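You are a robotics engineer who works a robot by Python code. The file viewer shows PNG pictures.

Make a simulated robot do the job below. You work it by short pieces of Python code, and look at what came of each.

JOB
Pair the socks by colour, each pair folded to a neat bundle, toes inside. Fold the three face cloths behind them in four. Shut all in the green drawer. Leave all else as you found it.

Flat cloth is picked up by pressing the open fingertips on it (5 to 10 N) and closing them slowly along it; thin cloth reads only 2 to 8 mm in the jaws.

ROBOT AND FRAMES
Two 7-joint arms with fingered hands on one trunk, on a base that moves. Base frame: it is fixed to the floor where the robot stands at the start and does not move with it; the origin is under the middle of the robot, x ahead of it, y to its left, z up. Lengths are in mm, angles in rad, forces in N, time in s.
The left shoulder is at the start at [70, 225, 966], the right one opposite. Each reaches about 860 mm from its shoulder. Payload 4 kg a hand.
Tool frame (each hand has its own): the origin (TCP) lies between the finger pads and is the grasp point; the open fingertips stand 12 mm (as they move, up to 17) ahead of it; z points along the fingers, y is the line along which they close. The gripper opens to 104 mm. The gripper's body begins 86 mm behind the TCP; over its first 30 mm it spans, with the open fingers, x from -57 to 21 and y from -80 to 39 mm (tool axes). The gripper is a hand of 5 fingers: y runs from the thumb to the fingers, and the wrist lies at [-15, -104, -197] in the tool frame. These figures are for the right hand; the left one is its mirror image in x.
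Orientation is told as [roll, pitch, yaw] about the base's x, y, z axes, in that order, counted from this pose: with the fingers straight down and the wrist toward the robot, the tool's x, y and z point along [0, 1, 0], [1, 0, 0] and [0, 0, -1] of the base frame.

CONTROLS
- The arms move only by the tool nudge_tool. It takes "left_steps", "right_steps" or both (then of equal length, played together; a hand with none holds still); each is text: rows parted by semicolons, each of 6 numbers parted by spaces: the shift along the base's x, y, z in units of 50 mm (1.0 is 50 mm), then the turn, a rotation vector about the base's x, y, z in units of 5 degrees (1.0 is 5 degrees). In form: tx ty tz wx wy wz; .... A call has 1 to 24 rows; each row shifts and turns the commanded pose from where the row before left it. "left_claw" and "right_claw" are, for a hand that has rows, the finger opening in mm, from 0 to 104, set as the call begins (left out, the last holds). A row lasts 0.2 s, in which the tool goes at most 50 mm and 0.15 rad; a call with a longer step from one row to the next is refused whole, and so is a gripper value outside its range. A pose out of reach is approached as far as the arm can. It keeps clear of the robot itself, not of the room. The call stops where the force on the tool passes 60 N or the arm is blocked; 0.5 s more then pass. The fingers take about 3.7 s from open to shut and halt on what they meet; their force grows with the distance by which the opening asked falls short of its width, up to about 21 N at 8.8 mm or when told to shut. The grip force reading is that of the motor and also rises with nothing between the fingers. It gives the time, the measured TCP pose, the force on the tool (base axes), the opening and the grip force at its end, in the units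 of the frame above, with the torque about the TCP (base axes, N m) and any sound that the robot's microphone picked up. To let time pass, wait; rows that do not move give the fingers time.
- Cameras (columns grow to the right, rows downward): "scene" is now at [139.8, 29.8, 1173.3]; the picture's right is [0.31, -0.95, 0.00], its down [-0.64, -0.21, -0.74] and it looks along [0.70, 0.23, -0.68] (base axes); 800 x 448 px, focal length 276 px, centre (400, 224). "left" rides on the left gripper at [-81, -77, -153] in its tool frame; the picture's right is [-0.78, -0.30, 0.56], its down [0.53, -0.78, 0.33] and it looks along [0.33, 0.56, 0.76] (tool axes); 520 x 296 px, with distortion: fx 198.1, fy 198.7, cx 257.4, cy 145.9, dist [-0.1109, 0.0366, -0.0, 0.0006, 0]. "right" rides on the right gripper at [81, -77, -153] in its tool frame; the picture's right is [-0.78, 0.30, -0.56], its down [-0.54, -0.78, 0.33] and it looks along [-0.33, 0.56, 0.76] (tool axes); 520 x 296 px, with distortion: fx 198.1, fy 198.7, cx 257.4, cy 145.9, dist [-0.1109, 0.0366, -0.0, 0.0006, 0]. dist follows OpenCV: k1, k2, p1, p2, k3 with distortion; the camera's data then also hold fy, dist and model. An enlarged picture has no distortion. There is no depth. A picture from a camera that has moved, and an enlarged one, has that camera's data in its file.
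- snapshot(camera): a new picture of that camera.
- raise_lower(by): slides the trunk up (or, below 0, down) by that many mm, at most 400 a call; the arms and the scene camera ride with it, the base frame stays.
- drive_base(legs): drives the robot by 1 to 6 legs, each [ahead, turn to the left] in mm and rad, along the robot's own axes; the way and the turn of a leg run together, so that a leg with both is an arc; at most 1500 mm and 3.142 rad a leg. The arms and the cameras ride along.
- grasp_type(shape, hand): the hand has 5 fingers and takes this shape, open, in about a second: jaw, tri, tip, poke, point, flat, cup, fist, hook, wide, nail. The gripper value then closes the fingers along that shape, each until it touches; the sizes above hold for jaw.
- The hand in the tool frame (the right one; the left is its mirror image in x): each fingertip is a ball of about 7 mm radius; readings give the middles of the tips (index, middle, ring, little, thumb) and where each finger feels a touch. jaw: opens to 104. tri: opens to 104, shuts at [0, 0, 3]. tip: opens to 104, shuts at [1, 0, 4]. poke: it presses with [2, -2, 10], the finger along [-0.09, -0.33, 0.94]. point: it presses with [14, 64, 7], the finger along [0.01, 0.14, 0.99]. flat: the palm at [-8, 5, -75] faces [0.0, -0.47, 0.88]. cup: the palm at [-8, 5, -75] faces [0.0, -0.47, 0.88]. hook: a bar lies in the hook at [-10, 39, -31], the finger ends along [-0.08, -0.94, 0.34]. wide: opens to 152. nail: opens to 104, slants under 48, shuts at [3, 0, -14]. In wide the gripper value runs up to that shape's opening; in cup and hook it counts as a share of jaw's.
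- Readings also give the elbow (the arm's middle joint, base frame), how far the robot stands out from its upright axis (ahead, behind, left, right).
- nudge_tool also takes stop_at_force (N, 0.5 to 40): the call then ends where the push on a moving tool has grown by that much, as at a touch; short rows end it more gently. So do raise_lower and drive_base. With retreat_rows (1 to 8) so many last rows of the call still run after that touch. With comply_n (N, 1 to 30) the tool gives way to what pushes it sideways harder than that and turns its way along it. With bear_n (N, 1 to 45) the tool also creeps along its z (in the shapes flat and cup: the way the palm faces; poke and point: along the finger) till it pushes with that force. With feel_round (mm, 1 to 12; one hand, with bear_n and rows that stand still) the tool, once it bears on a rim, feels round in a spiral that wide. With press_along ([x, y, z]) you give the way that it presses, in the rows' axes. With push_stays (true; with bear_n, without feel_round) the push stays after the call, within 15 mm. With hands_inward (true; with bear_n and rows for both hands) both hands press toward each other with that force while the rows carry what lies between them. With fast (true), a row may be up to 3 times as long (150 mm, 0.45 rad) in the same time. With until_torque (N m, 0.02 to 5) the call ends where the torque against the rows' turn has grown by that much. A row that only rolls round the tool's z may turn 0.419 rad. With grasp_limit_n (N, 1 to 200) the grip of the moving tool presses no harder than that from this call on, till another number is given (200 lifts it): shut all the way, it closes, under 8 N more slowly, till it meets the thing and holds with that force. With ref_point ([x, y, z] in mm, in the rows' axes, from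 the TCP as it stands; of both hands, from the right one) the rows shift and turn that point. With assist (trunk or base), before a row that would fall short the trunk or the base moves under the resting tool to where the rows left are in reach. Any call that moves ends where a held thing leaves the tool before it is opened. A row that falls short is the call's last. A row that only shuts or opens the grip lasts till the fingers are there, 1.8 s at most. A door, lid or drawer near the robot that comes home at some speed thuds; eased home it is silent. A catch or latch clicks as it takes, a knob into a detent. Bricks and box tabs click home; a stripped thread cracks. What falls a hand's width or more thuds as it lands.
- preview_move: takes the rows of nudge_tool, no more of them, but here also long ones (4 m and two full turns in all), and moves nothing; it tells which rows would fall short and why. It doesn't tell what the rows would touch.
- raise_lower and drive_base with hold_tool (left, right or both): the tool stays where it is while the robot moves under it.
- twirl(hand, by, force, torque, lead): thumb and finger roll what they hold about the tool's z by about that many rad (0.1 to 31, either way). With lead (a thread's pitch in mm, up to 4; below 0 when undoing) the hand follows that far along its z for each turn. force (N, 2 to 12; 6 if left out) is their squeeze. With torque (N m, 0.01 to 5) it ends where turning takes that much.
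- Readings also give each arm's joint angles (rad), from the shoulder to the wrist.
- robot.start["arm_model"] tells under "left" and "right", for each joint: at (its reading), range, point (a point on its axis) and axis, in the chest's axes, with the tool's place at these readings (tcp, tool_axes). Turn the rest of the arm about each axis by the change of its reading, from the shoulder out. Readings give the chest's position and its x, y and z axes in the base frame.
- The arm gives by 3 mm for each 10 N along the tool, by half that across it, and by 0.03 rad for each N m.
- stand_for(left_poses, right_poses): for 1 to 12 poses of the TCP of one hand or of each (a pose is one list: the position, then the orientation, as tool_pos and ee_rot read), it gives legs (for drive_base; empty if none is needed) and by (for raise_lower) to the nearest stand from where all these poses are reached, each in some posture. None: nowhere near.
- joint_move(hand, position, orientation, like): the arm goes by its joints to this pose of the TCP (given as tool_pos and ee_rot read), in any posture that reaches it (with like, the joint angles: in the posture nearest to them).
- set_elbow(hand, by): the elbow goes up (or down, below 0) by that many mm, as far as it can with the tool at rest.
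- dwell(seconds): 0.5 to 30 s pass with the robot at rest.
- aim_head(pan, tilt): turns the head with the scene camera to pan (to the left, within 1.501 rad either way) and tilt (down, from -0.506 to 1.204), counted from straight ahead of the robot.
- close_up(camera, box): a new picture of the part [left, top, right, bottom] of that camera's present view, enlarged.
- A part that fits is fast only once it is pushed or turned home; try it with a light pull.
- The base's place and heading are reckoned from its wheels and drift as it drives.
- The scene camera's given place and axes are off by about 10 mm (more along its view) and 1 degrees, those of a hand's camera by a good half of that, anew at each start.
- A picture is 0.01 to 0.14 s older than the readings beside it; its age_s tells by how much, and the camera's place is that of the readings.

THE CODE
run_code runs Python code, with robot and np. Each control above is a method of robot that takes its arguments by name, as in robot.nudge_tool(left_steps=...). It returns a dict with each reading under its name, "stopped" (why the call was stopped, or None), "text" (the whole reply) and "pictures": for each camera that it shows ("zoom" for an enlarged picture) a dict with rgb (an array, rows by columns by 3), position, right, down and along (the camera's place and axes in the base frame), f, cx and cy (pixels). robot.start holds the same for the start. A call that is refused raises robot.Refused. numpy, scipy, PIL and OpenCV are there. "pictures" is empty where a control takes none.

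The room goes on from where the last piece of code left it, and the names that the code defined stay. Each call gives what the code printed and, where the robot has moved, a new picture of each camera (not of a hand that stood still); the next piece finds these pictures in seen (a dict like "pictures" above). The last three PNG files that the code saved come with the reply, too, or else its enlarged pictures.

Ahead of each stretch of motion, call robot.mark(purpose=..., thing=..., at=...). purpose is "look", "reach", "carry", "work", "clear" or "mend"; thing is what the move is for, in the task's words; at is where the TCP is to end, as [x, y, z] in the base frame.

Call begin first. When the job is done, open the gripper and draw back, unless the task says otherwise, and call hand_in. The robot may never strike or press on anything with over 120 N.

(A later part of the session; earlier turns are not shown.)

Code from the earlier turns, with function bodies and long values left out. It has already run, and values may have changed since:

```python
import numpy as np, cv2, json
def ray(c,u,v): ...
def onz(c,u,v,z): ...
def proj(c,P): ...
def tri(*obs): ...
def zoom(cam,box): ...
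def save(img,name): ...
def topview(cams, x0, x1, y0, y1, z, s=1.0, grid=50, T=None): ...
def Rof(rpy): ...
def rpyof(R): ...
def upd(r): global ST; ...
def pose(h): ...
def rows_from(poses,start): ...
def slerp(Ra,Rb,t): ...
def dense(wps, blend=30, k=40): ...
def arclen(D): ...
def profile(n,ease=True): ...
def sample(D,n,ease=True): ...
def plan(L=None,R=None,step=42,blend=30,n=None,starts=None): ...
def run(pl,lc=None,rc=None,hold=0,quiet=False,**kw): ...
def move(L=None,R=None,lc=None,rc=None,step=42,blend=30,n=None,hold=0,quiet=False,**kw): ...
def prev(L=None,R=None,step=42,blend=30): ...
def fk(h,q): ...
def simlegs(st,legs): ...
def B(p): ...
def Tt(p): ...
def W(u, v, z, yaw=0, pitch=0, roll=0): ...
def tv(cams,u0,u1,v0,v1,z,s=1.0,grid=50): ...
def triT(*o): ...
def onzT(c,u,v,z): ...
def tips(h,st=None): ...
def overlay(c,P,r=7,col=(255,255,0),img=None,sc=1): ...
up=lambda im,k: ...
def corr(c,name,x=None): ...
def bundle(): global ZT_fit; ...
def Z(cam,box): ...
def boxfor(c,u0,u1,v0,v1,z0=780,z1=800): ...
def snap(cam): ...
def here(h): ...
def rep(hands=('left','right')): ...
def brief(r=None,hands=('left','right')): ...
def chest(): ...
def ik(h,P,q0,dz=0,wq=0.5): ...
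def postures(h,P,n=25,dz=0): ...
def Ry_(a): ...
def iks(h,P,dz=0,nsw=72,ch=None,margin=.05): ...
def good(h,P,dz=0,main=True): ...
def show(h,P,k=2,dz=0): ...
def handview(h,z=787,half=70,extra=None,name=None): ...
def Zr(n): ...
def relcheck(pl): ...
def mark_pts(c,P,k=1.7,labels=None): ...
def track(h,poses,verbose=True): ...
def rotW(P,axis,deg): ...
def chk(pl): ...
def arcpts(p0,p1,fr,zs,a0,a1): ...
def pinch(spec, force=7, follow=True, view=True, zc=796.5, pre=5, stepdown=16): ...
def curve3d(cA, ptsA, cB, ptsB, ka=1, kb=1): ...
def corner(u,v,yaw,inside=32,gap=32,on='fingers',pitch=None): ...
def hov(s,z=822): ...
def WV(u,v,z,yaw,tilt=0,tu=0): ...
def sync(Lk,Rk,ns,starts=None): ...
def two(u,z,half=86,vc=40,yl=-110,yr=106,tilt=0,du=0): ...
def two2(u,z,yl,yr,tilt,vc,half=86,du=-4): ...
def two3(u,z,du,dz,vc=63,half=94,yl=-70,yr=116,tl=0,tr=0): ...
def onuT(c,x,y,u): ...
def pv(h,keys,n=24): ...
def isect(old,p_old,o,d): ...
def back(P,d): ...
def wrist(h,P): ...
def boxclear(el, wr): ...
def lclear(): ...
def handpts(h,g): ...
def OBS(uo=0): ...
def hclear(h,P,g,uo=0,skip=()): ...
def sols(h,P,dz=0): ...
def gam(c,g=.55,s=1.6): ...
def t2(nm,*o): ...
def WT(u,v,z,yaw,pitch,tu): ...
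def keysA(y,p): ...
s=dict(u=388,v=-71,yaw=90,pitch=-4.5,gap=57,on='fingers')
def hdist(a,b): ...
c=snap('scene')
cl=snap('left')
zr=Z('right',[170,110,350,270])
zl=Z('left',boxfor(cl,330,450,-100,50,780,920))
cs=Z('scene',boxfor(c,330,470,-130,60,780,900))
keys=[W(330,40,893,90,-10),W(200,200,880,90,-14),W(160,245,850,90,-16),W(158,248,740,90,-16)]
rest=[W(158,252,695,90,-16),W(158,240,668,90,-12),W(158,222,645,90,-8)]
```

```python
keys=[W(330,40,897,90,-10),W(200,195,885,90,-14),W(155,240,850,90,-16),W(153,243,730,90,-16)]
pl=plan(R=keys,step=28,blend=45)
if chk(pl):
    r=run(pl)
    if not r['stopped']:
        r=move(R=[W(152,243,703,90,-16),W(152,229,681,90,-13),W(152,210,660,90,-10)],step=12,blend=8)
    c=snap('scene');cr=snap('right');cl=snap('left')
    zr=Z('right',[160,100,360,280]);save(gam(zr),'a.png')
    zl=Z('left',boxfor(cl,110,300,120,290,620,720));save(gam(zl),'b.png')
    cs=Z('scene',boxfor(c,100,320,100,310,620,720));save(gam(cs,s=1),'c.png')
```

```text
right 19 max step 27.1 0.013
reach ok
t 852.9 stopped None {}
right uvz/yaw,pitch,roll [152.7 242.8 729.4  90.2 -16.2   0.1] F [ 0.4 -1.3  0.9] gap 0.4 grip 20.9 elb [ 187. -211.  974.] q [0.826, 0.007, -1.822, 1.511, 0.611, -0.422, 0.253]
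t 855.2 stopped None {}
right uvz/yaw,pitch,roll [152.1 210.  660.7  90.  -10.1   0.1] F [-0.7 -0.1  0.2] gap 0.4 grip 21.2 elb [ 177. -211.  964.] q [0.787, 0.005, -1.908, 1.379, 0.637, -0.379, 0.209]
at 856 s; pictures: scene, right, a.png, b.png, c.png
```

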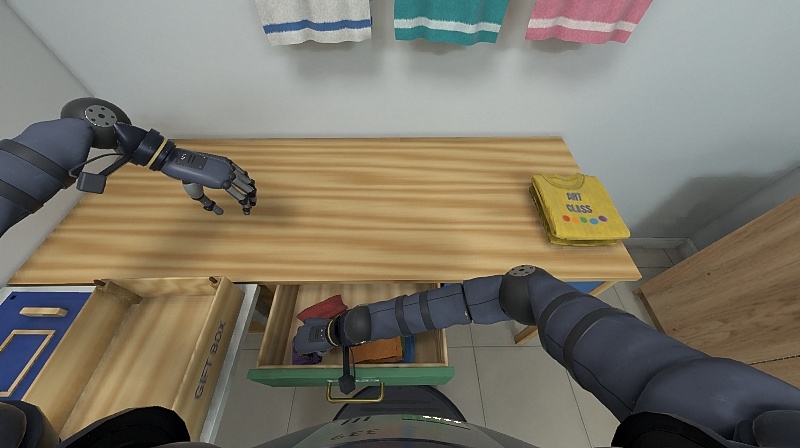

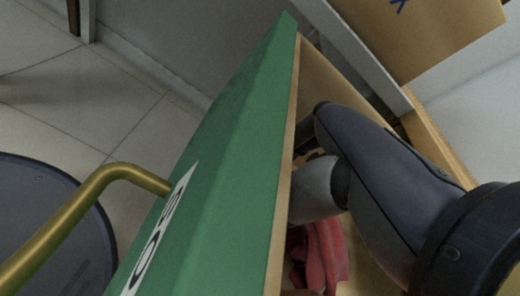

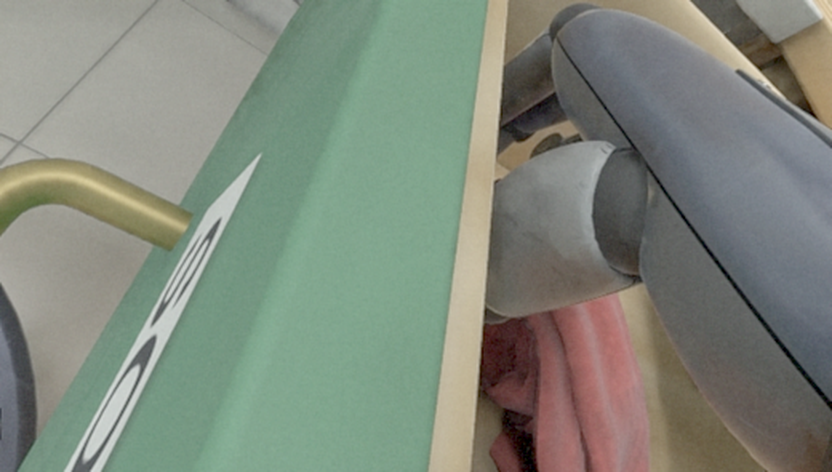

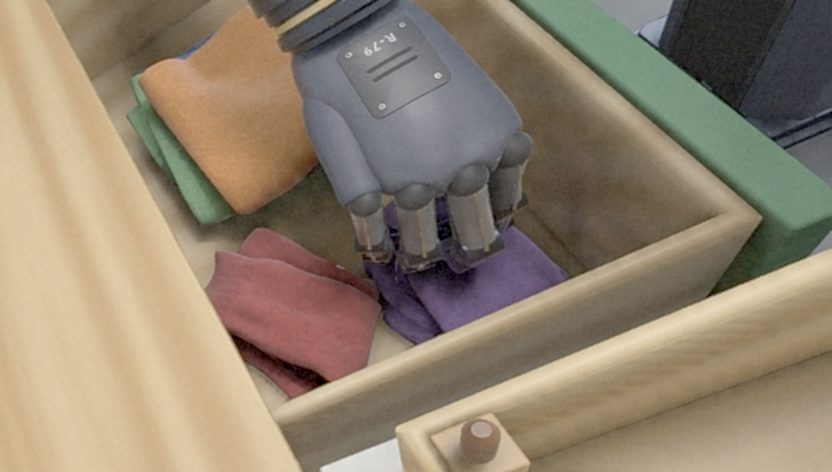

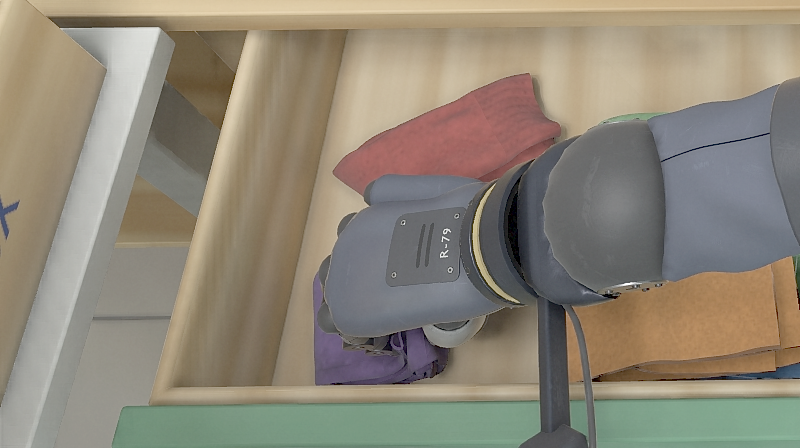

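```python
r=move(R=[W(153,204,646,90,-7)],n=3,stop_at_force=6)
robot.mark(purpose='clear',thing='purple sock bundle',at=list(B([165,185,790])))
print(hclear('right',W(153,182,648,90,-2),50))
r=move(R=[W(153,182,648,90,-2)],rc=50,n=10)
zl=Z('left',boxfor(cl,110,300,120,290,620,720));save(gam(zl),'a.png')
r=move(R=[W(154,181,690,90,-2),W(165,175,790,90,-4)],step=18)
c=snap('scene');cr=snap('right');cl=snap('left')
zl=Z('left',boxfor(cl,110,300,120,290,620,720));save(gam(zl),'b.png')
zr=Z('right',boxfor(cr,110,310,130,290,620,670));save(gam(zr),'c.png')
```

```text
t 856.5 stopped None {}
right uvz/yaw,pitch,roll [153.1 204.9 648.   89.7  -7.2   0. ] F [ 0.1 -0.2  3.3] gap 0.0 grip 21.0 elb [ 176. -204.  963.] q [0.785, -0.014, -1.923, 1.344, 0.653, -0.407, 0.208]
{'panel': (20, 'thumb'), 'stack': (-5, 'thumb'), 'floor': (12, 'thumb')}
t 858.7 stopped None {}
right uvz/yaw,pitch,roll [153.3 181.4 646.3  90.   -2.1  -0.1] F [-0.5 -0.   0.7] gap 50.5 grip 0.0 elb [ 184. -211.  971.] q [0.822, 0.005, -1.943, 1.396, 0.684, -0.501, 0.211]
t 861.2 stopped None {}
right uvz/yaw,pitch,roll [165.  175.  790.3  89.9  -3.8   0.2] F [-1.4 -1.3 -0.3] gap 50.0 grip 0.1 elb [ 233. -245. 1034.] q [1.058, 0.105, -1.817, 1.81, 0.782, -0.742, 0.335]
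at 861 s; pictures: scene, right, a.png, b.png, c.png
```

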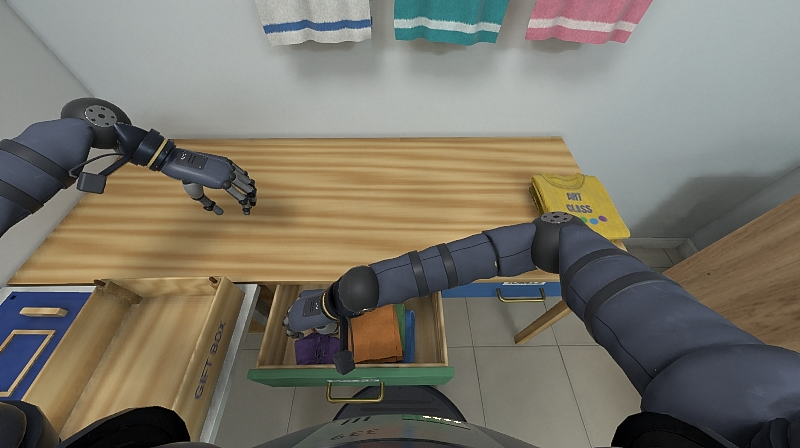

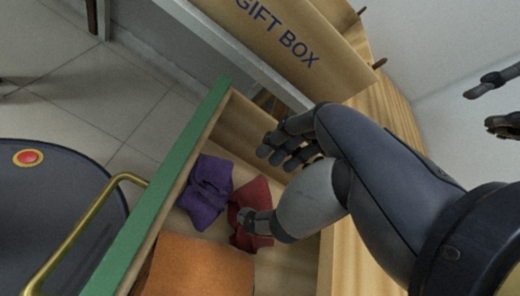

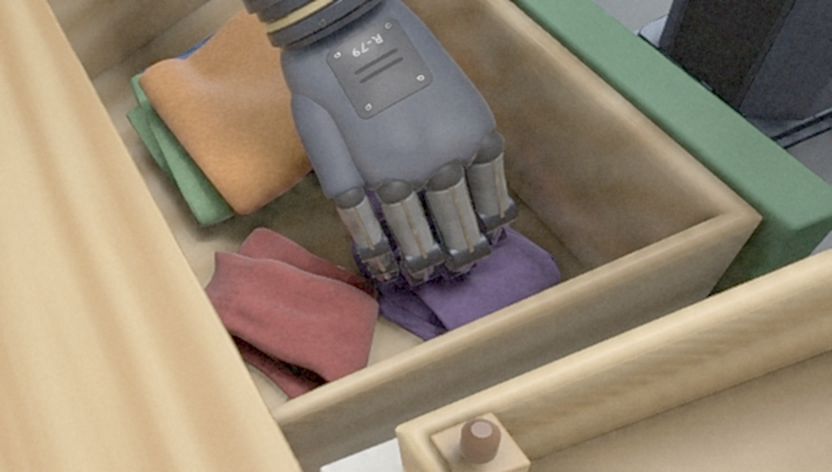

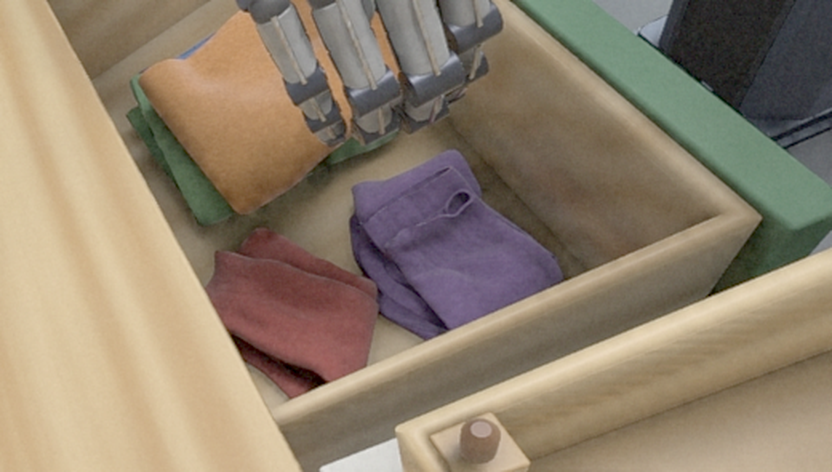

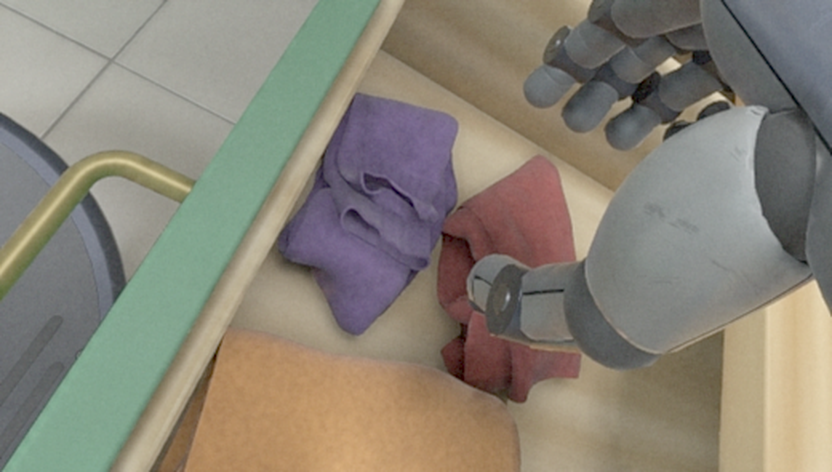

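```python
way=[W(110,80,790,10,-34),W(50,94,780,10,-27),W(46,100,715,8,-26),W(47,101,670,8.5,-26)]
first=[W(175,130,820,55,-14),W(150,55,815,14,-30)]
print(pv('right',first+way))
print(pv('right',first+way+[W(160,102,670,8.5,-35),W(274,103,670,8,-42)]))
robot.mark(purpose='reach',thing='green drawer handle',at=list(B([50,102,670])))
pl=plan(R=first,step=30,blend=30)
print([hclear('right',P,40) for P in pl['right']][::3])
if chk(pl):
    r=run(pl,rc=40)
    c=snap('scene');cr=snap('right');cl=snap('left')
    zl=Z('left',boxfor(cl,110,310,-50,290,620,720));save(gam(zl),'b.png')
    cs=Z('scene',boxfor(c,100,320,110,310,620,700));save(gam(cs,s=1.2),'c.png')
    zr=Z('right',boxfor(cr,110,310,130,290,620,670));save(gam(zr),'a.png')
```

```text
ok
ok
[{}, {}, {}, {}, {}, {}]
right 17 max step 9.2 0.089
reach ok
t 865.0 stopped None {}
right uvz/yaw,pitch,roll [150.5  54.4 814.7  14.1 -30.   -0.3] F [-1.1  1.3  0.6] gap 40.5 grip 0.2 elb [  16. -309.  889.] q [0.23, 0.316, -1.712, 2.124, -0.974, -1.578, 1.347]
at 865 s; pictures: scene, right, b.png, c.png, a.png
```

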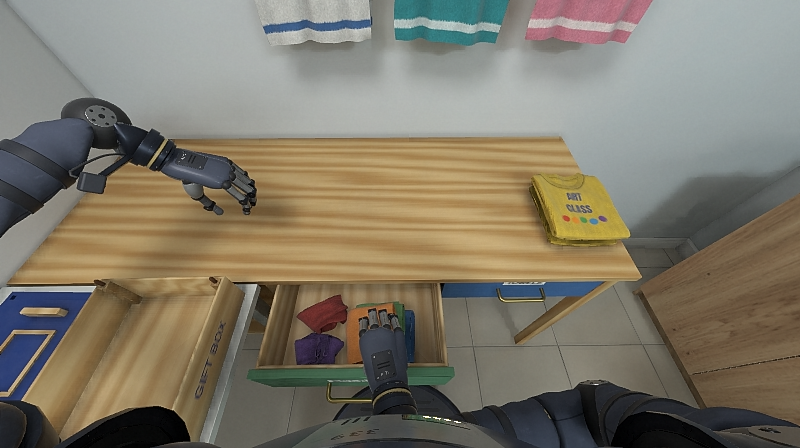

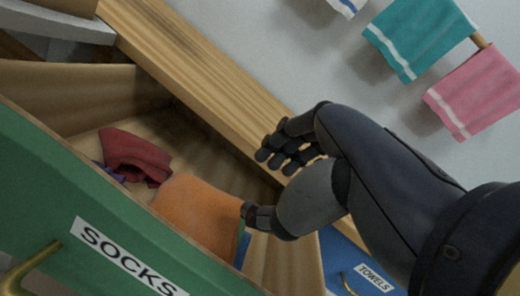

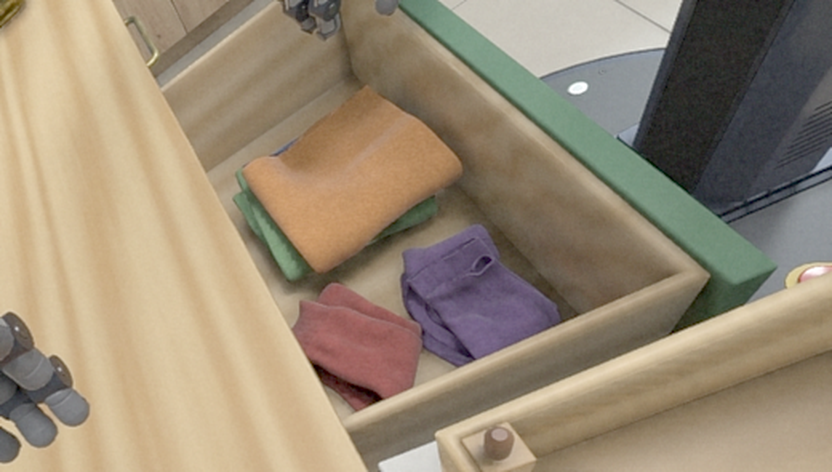

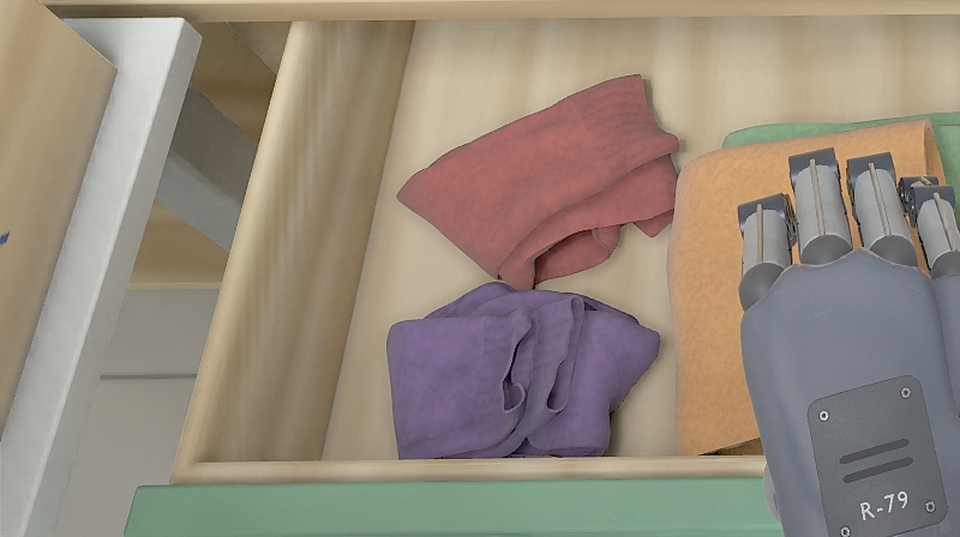

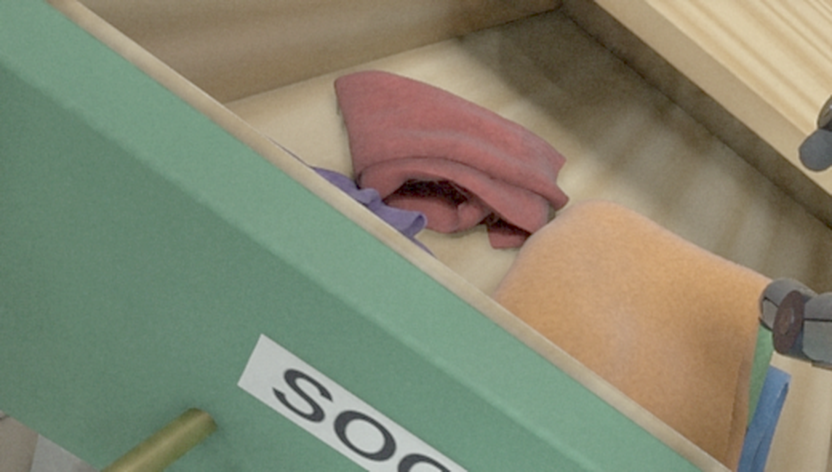

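```python
cs=Z('scene',[288,288,356,372]);save(gam(cs,s=1.2),'c.png')
zr=Z('right',[88,115,188,200]);save(gam(zr),'a.png')
zl=Z('left',boxfor(cl,200,310,140,285,620,665));save(gam(zl),'b.png')
```

```text
at 865 s; pictures: c.png, a.png, b.png
```

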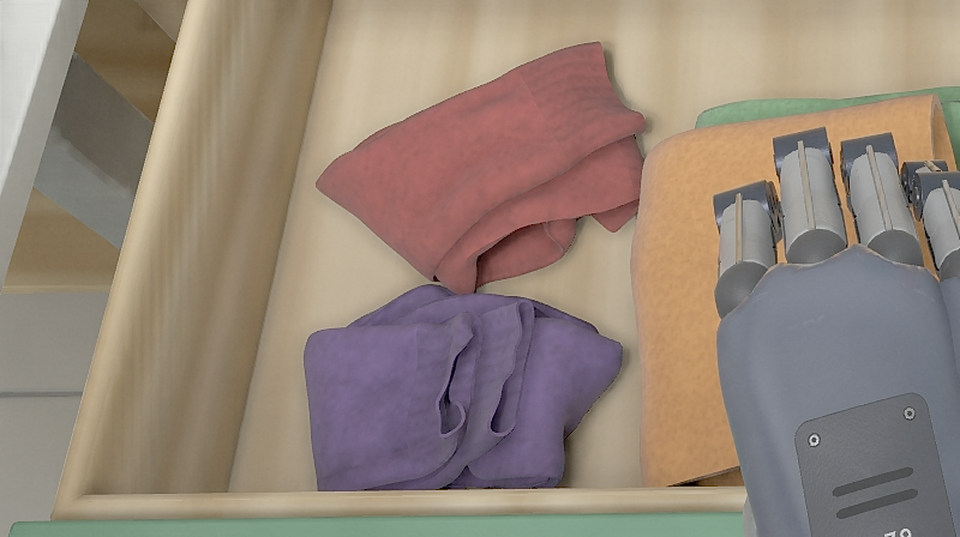

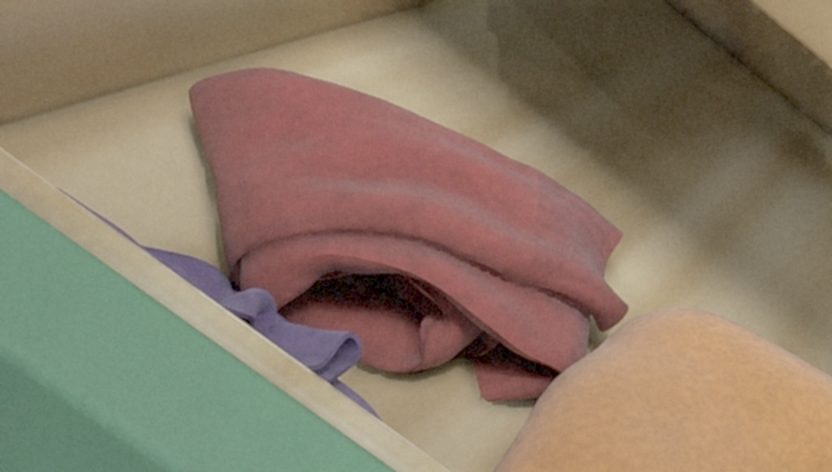

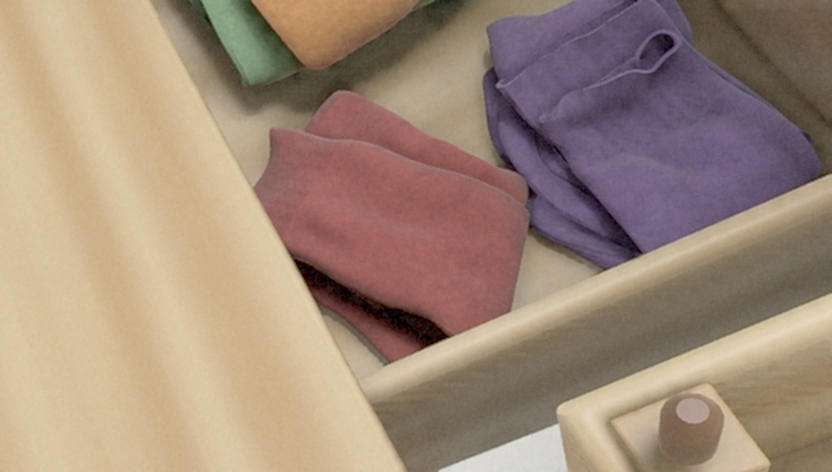

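```python
def t3(nm,*o): 
    p,e=triT(*[(c_,x/(1.2 if c_ is cs else 1.6),y/(1.2 if c_ is cs else 1.6)) for c_,x,y in o]);print(nm,p,e);return p
a=t3('red left tip',(cs,317,186),(zr,190,92))
b=t3('red far cuff',(cs,602,43),(zr,622,235))
d=t3('red cuff mid',(cs,646,122),(zr,628,312),(zl,272,130))
e=t3('red cuff2',(cs,614,232),(zr,485,400))
f_=t3('red fold near',(cs,437,280),(zr,235,275),(zl,527,215))
g=t3('red top',(cs,520,190),(zr,400,240),(zl,420,165))
print(np.linalg.norm((a-b)[:2]),np.linalg.norm((a-d)[:2]),np.linalg.norm((a-e)[:2]),np.linalg.norm((f_-b)[:2]))
save(tv([cs],105,320,120,300,645,s=3.5,grid=25),'a.png')
```

```text
red left tip [246.1 280.5 634.2] [1.4, 1.4]
red far cuff [304.8 164.2 643.3] [1.2, 1.2]
red cuff mid [272.1 141.6 644.2] [3.1, 2.5, 1.7]
red cuff2 [227.2 152.6 628. ] [1.3, 1.3]
red fold near [208.  222.9 631.4] [1.8, 1.6, 0.3]
red top [234.  194.1 653.4] [5.4, 4.7, 1.4]
130.27424918225398 141.3124552189226 129.28890130247066 113.20746441820877
at 865 s; pictures: a.png
```

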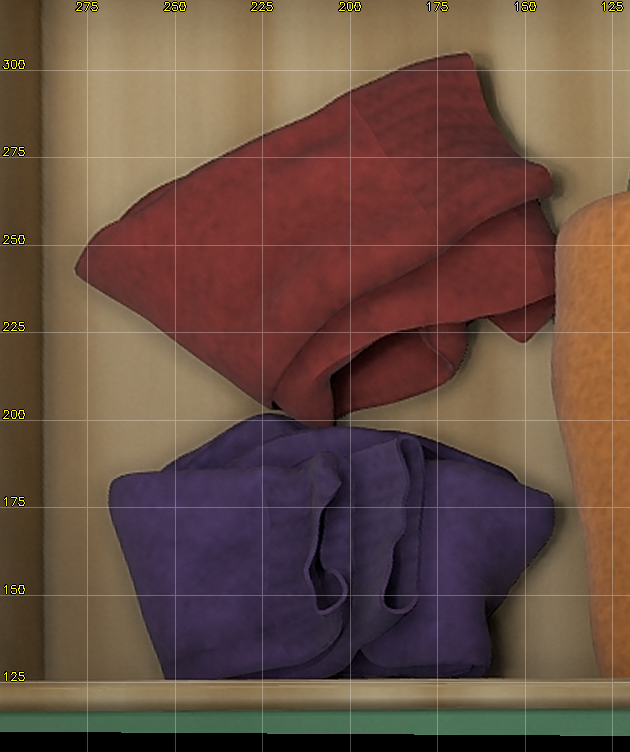

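```python
pl=plan(R=[W(100,82,792,10,-32),W(50,94,778,10,-27),W(46,100,722,8,-26)],step=22,blend=25)
if chk(pl):
    r=run(pl,rc=27)
    c=snap('scene');cr=snap('right');cl=snap('left')
    cs=Z('scene',boxfor(c,30,320,-110,310,620,750));save(gam(cs,s=1.2),'c.png')
    im=overlay(cr,B([[52,v,674] for v in(50,76,102,128,154)]),r=2,col=(0,255,255),img=up(cr['rgb'],2),sc=2);save(np.array(im),'a.png')
    zl=Z('left',boxfor(cl,110,310,-50,290,620,720));save(gam(zl),'b.png')
```

```text
right 9 max step 21.4 0.032
reach ok
t 867.2 stopped None {}
right uvz/yaw,pitch,roll [ 45.6 100.4 721.5   8.1 -26.    0.2] F [-0.8 -1.   0.6] gap 27.6 grip 0.1 elb [ -74. -245.  872.] q [-0.051, 0.122, -1.766, 1.684, -1.173, -1.604, 1.588]
at 867 s; pictures: scene, right, c.png, a.png, b.png
```

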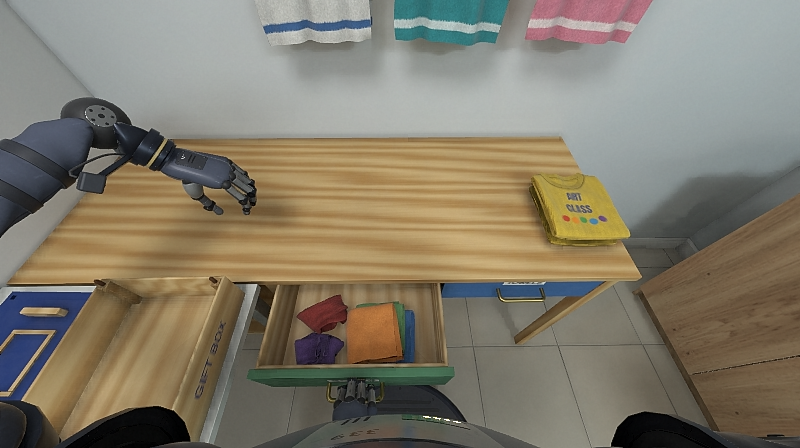

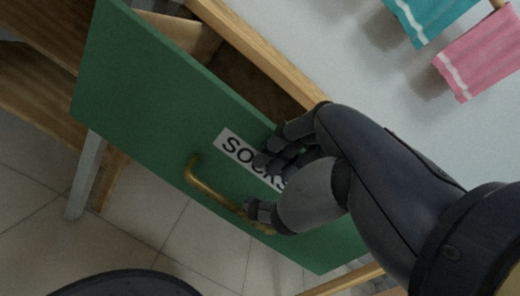

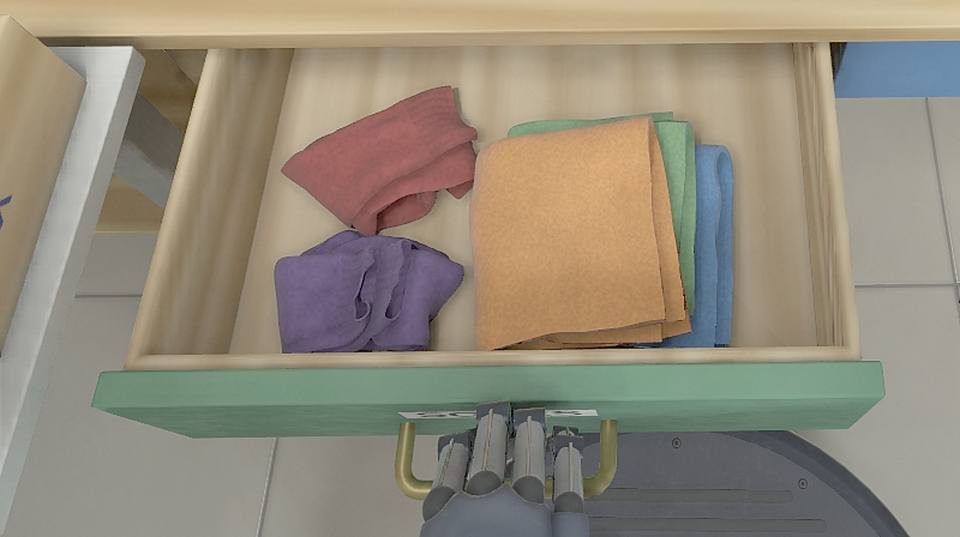

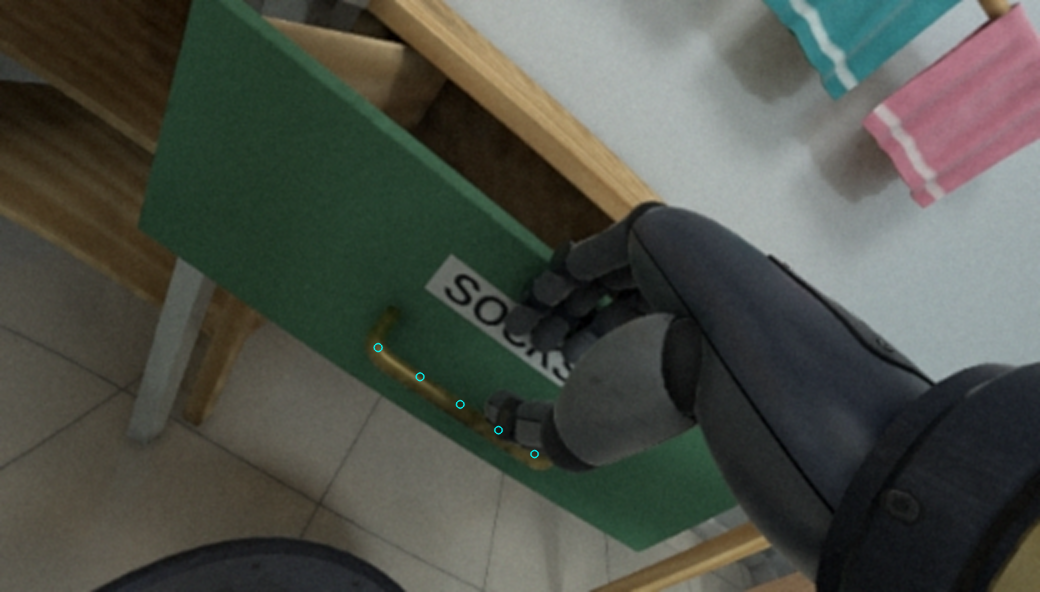

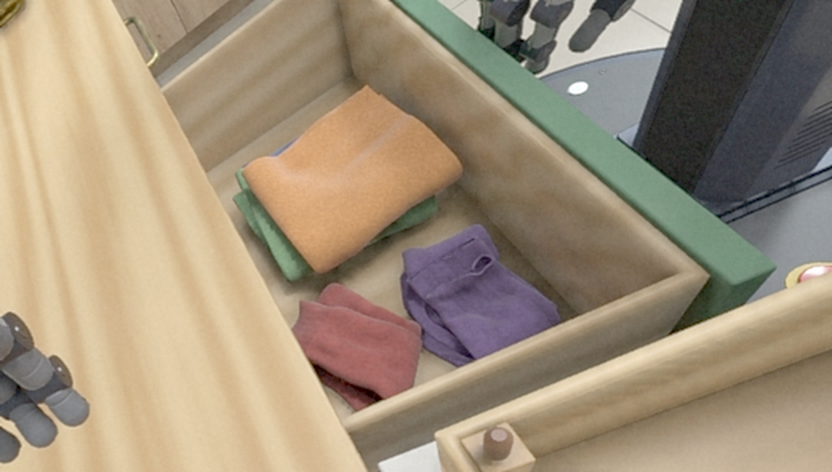

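```python
r=move(R=[W(48,101,670,8.5,-26)],step=13,stop_at_force=8)
if not r['stopped']:
    r=robot.nudge_tool(right_steps=Zr(4),right_claw=0);upd(r);brief(r,['right'])
    robot.mark(purpose='work',thing='green drawer',at=list(B([272,103,670])))
    pl=plan(R=[W(150,102,670,8.5,-34),W(255,103,670,8,-42)],step=16,blend=20)
    if chk(pl):
        r=run(pl,comply_n=10)
c=snap('scene');cs=Z('scene',boxfor(c,200,330,-130,330,620,790))
```

```text
t 869.7 stopped None {'right_touch': [None, [-12.7, 54.5, -29.4], None, None, None]}
right uvz/yaw,pitch,roll [ 46.7 101.2 671.    8.4 -26.   -0.4] F [-4.9  0.6  0.3] gap 27.7 grip 0.0 elb [ -75. -237.  872.] q [-0.058, 0.096, -1.747, 1.496, -1.176, -1.527, 1.723]
t 872.8 stopped None {'right_touch': [[5.6, 8.9, 0.2], [-11.6, 7.3, 1.2], [-26.6, 4.9, -0.9], None, [0.0, -1.2, 0.4]]}
right uvz/yaw,pitch,roll [ 48.8 100.9 669.3   8.6 -25.6  -0.5] F [ 0.9 -1.7 -2.7] gap 7.0 grip 21.1 elb [ -75. -238.  872.] q [-0.054, 0.099, -1.744, 1.497, -1.166, -1.522, 1.719]
right 15 max step 15.0 0.022
reach ok
t 876.3 stopped None {'right_touch': [[5.9, 6.0, 0.1], [-10.0, 3.1, -0.8], [-26.4, 3.4, -2.6], None, [0.7, -3.4, -1.1]]}
right uvz/yaw,pitch,roll [251.4 103.1 668.5   8.1 -41.7   0.4] F [-6.2 -0.8 -6.4] gap 6.5 grip 21.3 elb [  17. -223.  878.] q [0.215, 0.051, -1.585, 1.239, -1.237, -1.285, 1.916]
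at 876 s; pictures: scene, right, 1587_zoom.png
```

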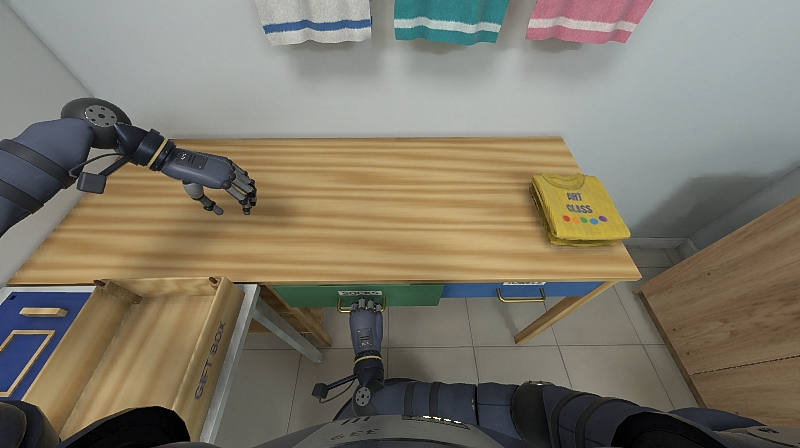

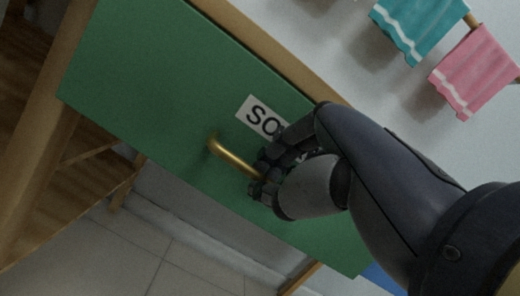

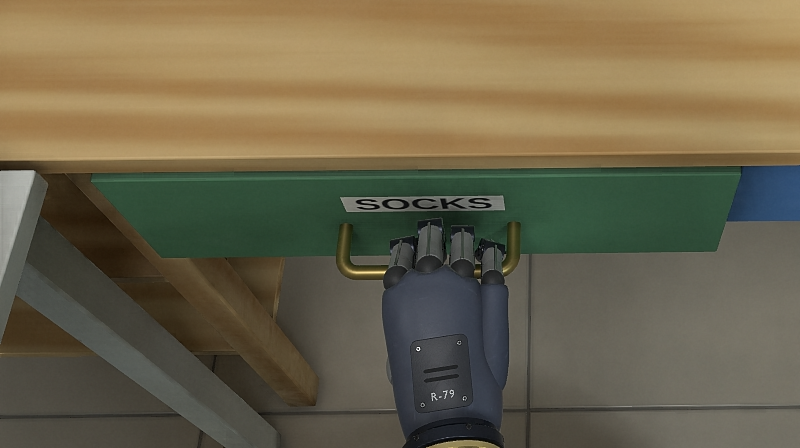

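```python
r=move(R=[W(279,103,670,8,-42)],n=9,stop_at_force=7)
print([l for l in r['text'].split('\n') if 'sound' in l or 'heard' in l or 'stop' in l])
c=snap('scene');cs=Z('scene',boxfor(c,240,330,-330,330,620,790))
```

```text
t 878.6 stopped None {'right_touch': [[7.2, 4.5, -1.4], [-10.9, 3.0, -2.3], [-27.2, 1.2, -3.8], None, [0.8, -3.5, -2.4]], 'heard': 'thud'}
right uvz/yaw,pitch,roll [276.5 103.4 668.6   7.9 -42.2  -0.1] F [-9.9 -1.7 -8.1] gap 6.3 grip 20.7 elb [  28. -216.  881.] q [0.246, 0.031, -1.557, 1.194, -1.225, -1.253, 1.923]
['heard: thud']
at 879 s; pictures: scene, right, 1591_zoom.png
```

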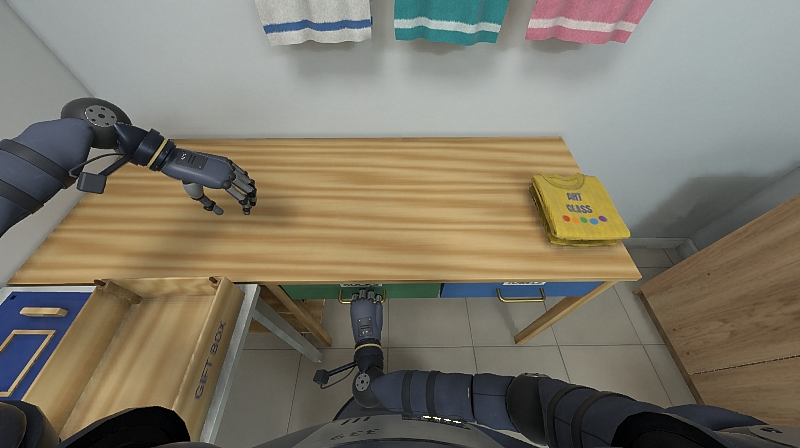

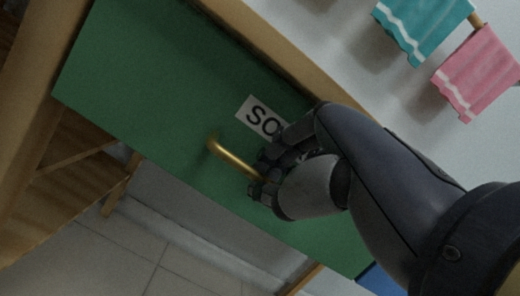

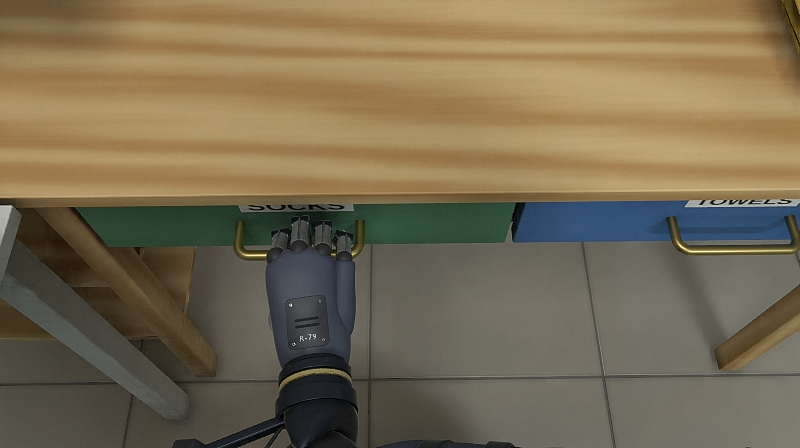

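```python
robot.mark(purpose='clear',thing='green drawer handle',at=list(B([215,-120,830])))
r=move(R=[W(274,103,669,8,-42)],rc=27,n=7)
P=W(274,103,669,8,-42)
print(pv('right',[back(P,45),W(222,85,740,10,-39),W(215,-120,830,40,-22)]))
r=move(R=[back(P,42)],step=11)
c=snap('scene');cs=Z('scene',boxfor(c,240,330,-330,330,620,790))
```

```text
t 882.3 stopped None {'right_touch': [None, [-12.4, 41.0, -0.6], None, None, None]}
right uvz/yaw,pitch,roll [276.3 104.  676.5   7.8 -42.6   0.1] F [-8.1 -1.4 -3. ] gap 27.6 grip 0.0 elb [  28. -219.  881.] q [0.244, 0.04, -1.55, 1.225, -1.229, -1.255, 1.904]
ok
t 884.2 stopped None {}
right uvz/yaw,pitch,roll [248.8  98.  697.6   7.9 -41.8   0.1] F [-1.  -1.3  0.8] gap 27.2 grip 0.0 elb [  13. -237.  878.] q [0.201, 0.098, -1.553, 1.384, -1.229, -1.3, 1.806]
at 884 s; pictures: scene, right, 1597_zoom.png
```

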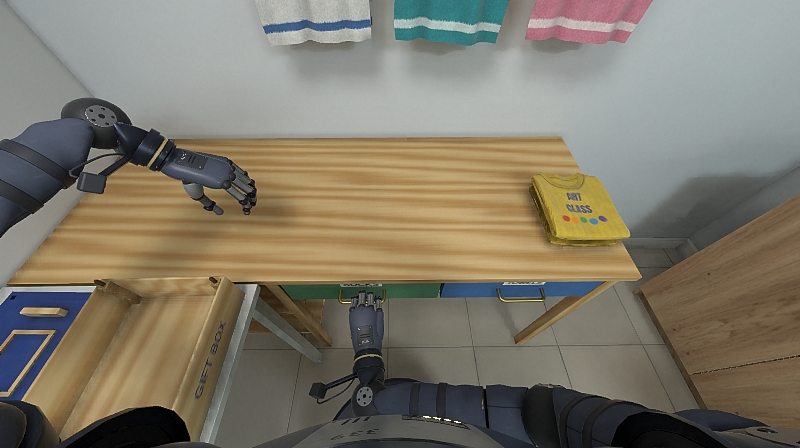

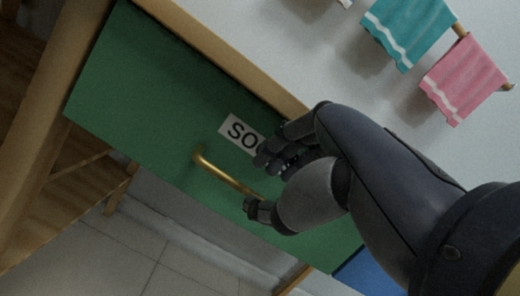

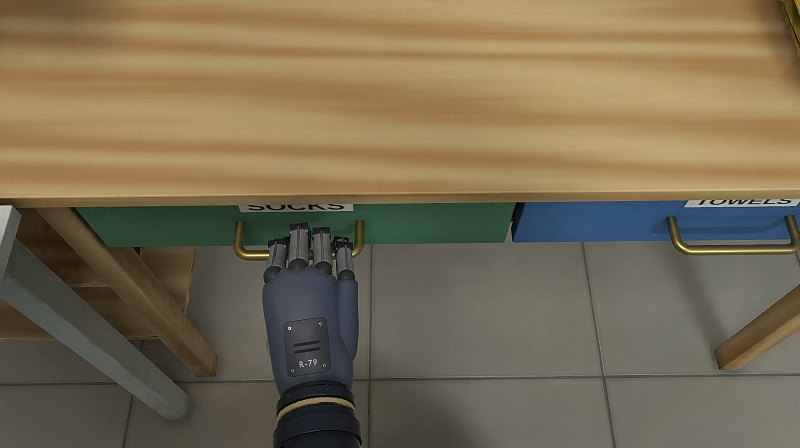

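```python
pl=plan(R=[W(205,75,735,10,-39),W(185,-130,830,42,-22)],step=28,blend=30)
print([hclear('right',P,85,uo=221).get('table') for P in pl['right']])
if chk(pl): r=run(pl,rc=85)
c=snap('scene');cr=snap('right');cl=snap('left')
cs=Z('scene',boxfor(c,240,330,-520,330,620,790))
zr=Z('right',boxfor(cr,265,320,-330,330,600,790))
zp=Z('scene',[510,160,650,265])
print(brief())
```

```text
[(8, 'fing'), (17, 'fing'), (28, 'fing'), (31, 'fing'), (32, 'fing'), None, None, None, None, None, None, None]
right 12 max step 26.5 0.074
reach ok
t 887.1 stopped None {}
right uvz/yaw,pitch,roll [ 185.  -130.1  829.6   42.1  -21.9   -0.2] F [-1.2 -0.5 -0.6] gap 86.6 grip 0.0 elb [   3. -533. 1096.] q [0.517, 1.255, -1.6, 2.435, -0.592, -0.609, 1.396]
t 887.1 stopped None {'right_touch': [None, [-12.4, 41.0, -0.6], None, None, None], 'left_touch': [None, None, None, None, [-3.6, -53.6, 11.4]], 'heard': 'thud'}
left uvz/yaw,pitch,roll [368.9 344.6 949.7 -83.8   0.1  -0.2] F [-1.3 -0.7  0.3] gap 39.7 grip 0.0 elb [  73.  527. 1140.] q [0.997, 1.216, -0.991, 1.578, 1.979, -1.354, -1.203]
right uvz/yaw,pitch,roll [ 185.  -130.1  829.6   42.1  -21.9   -0.2] F [-1.2 -0.5 -0.6] gap 86.6 grip 0.0 elb [   3. -533. 1096.] q [0.517, 1.255, -1.6, 2.435, -0.592, -0.609, 1.396]
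None
at 887 s; pictures: scene, right, 1604_zoom.png, 1605_zoom.png, 1606_zoom.png
```

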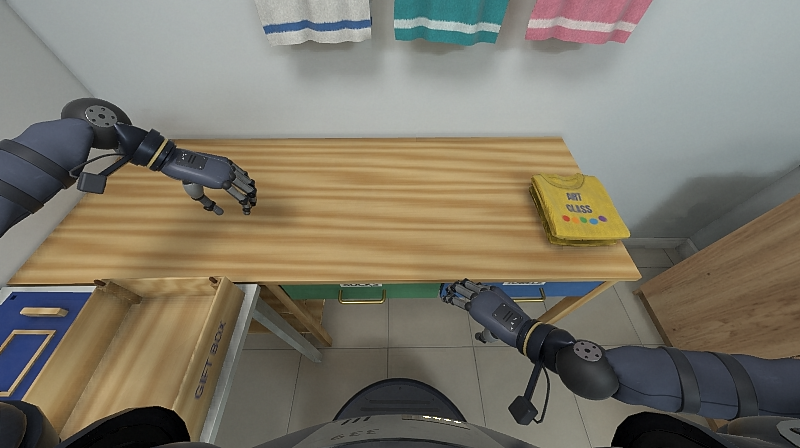

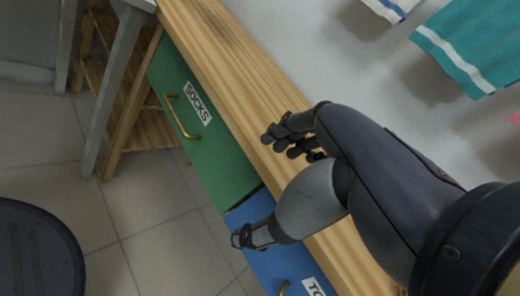

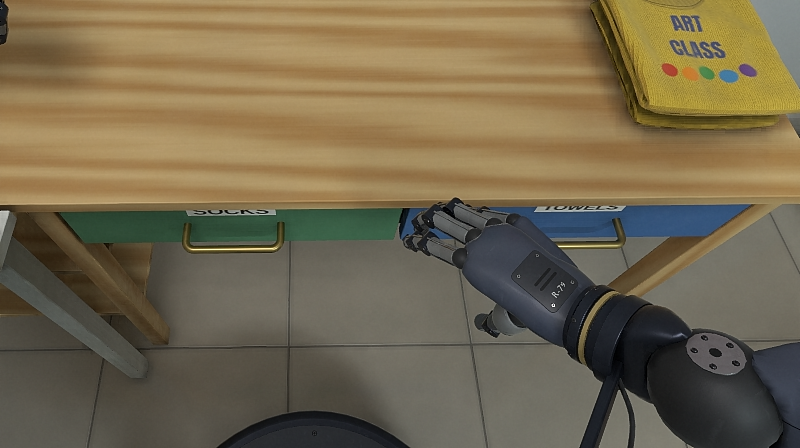

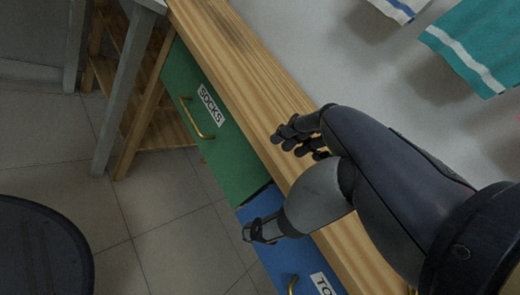

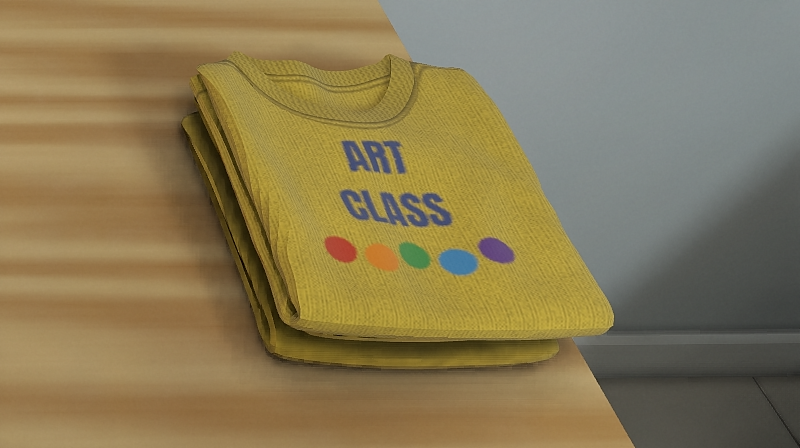

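Request:
hand_in()

```text
Handed in.
```

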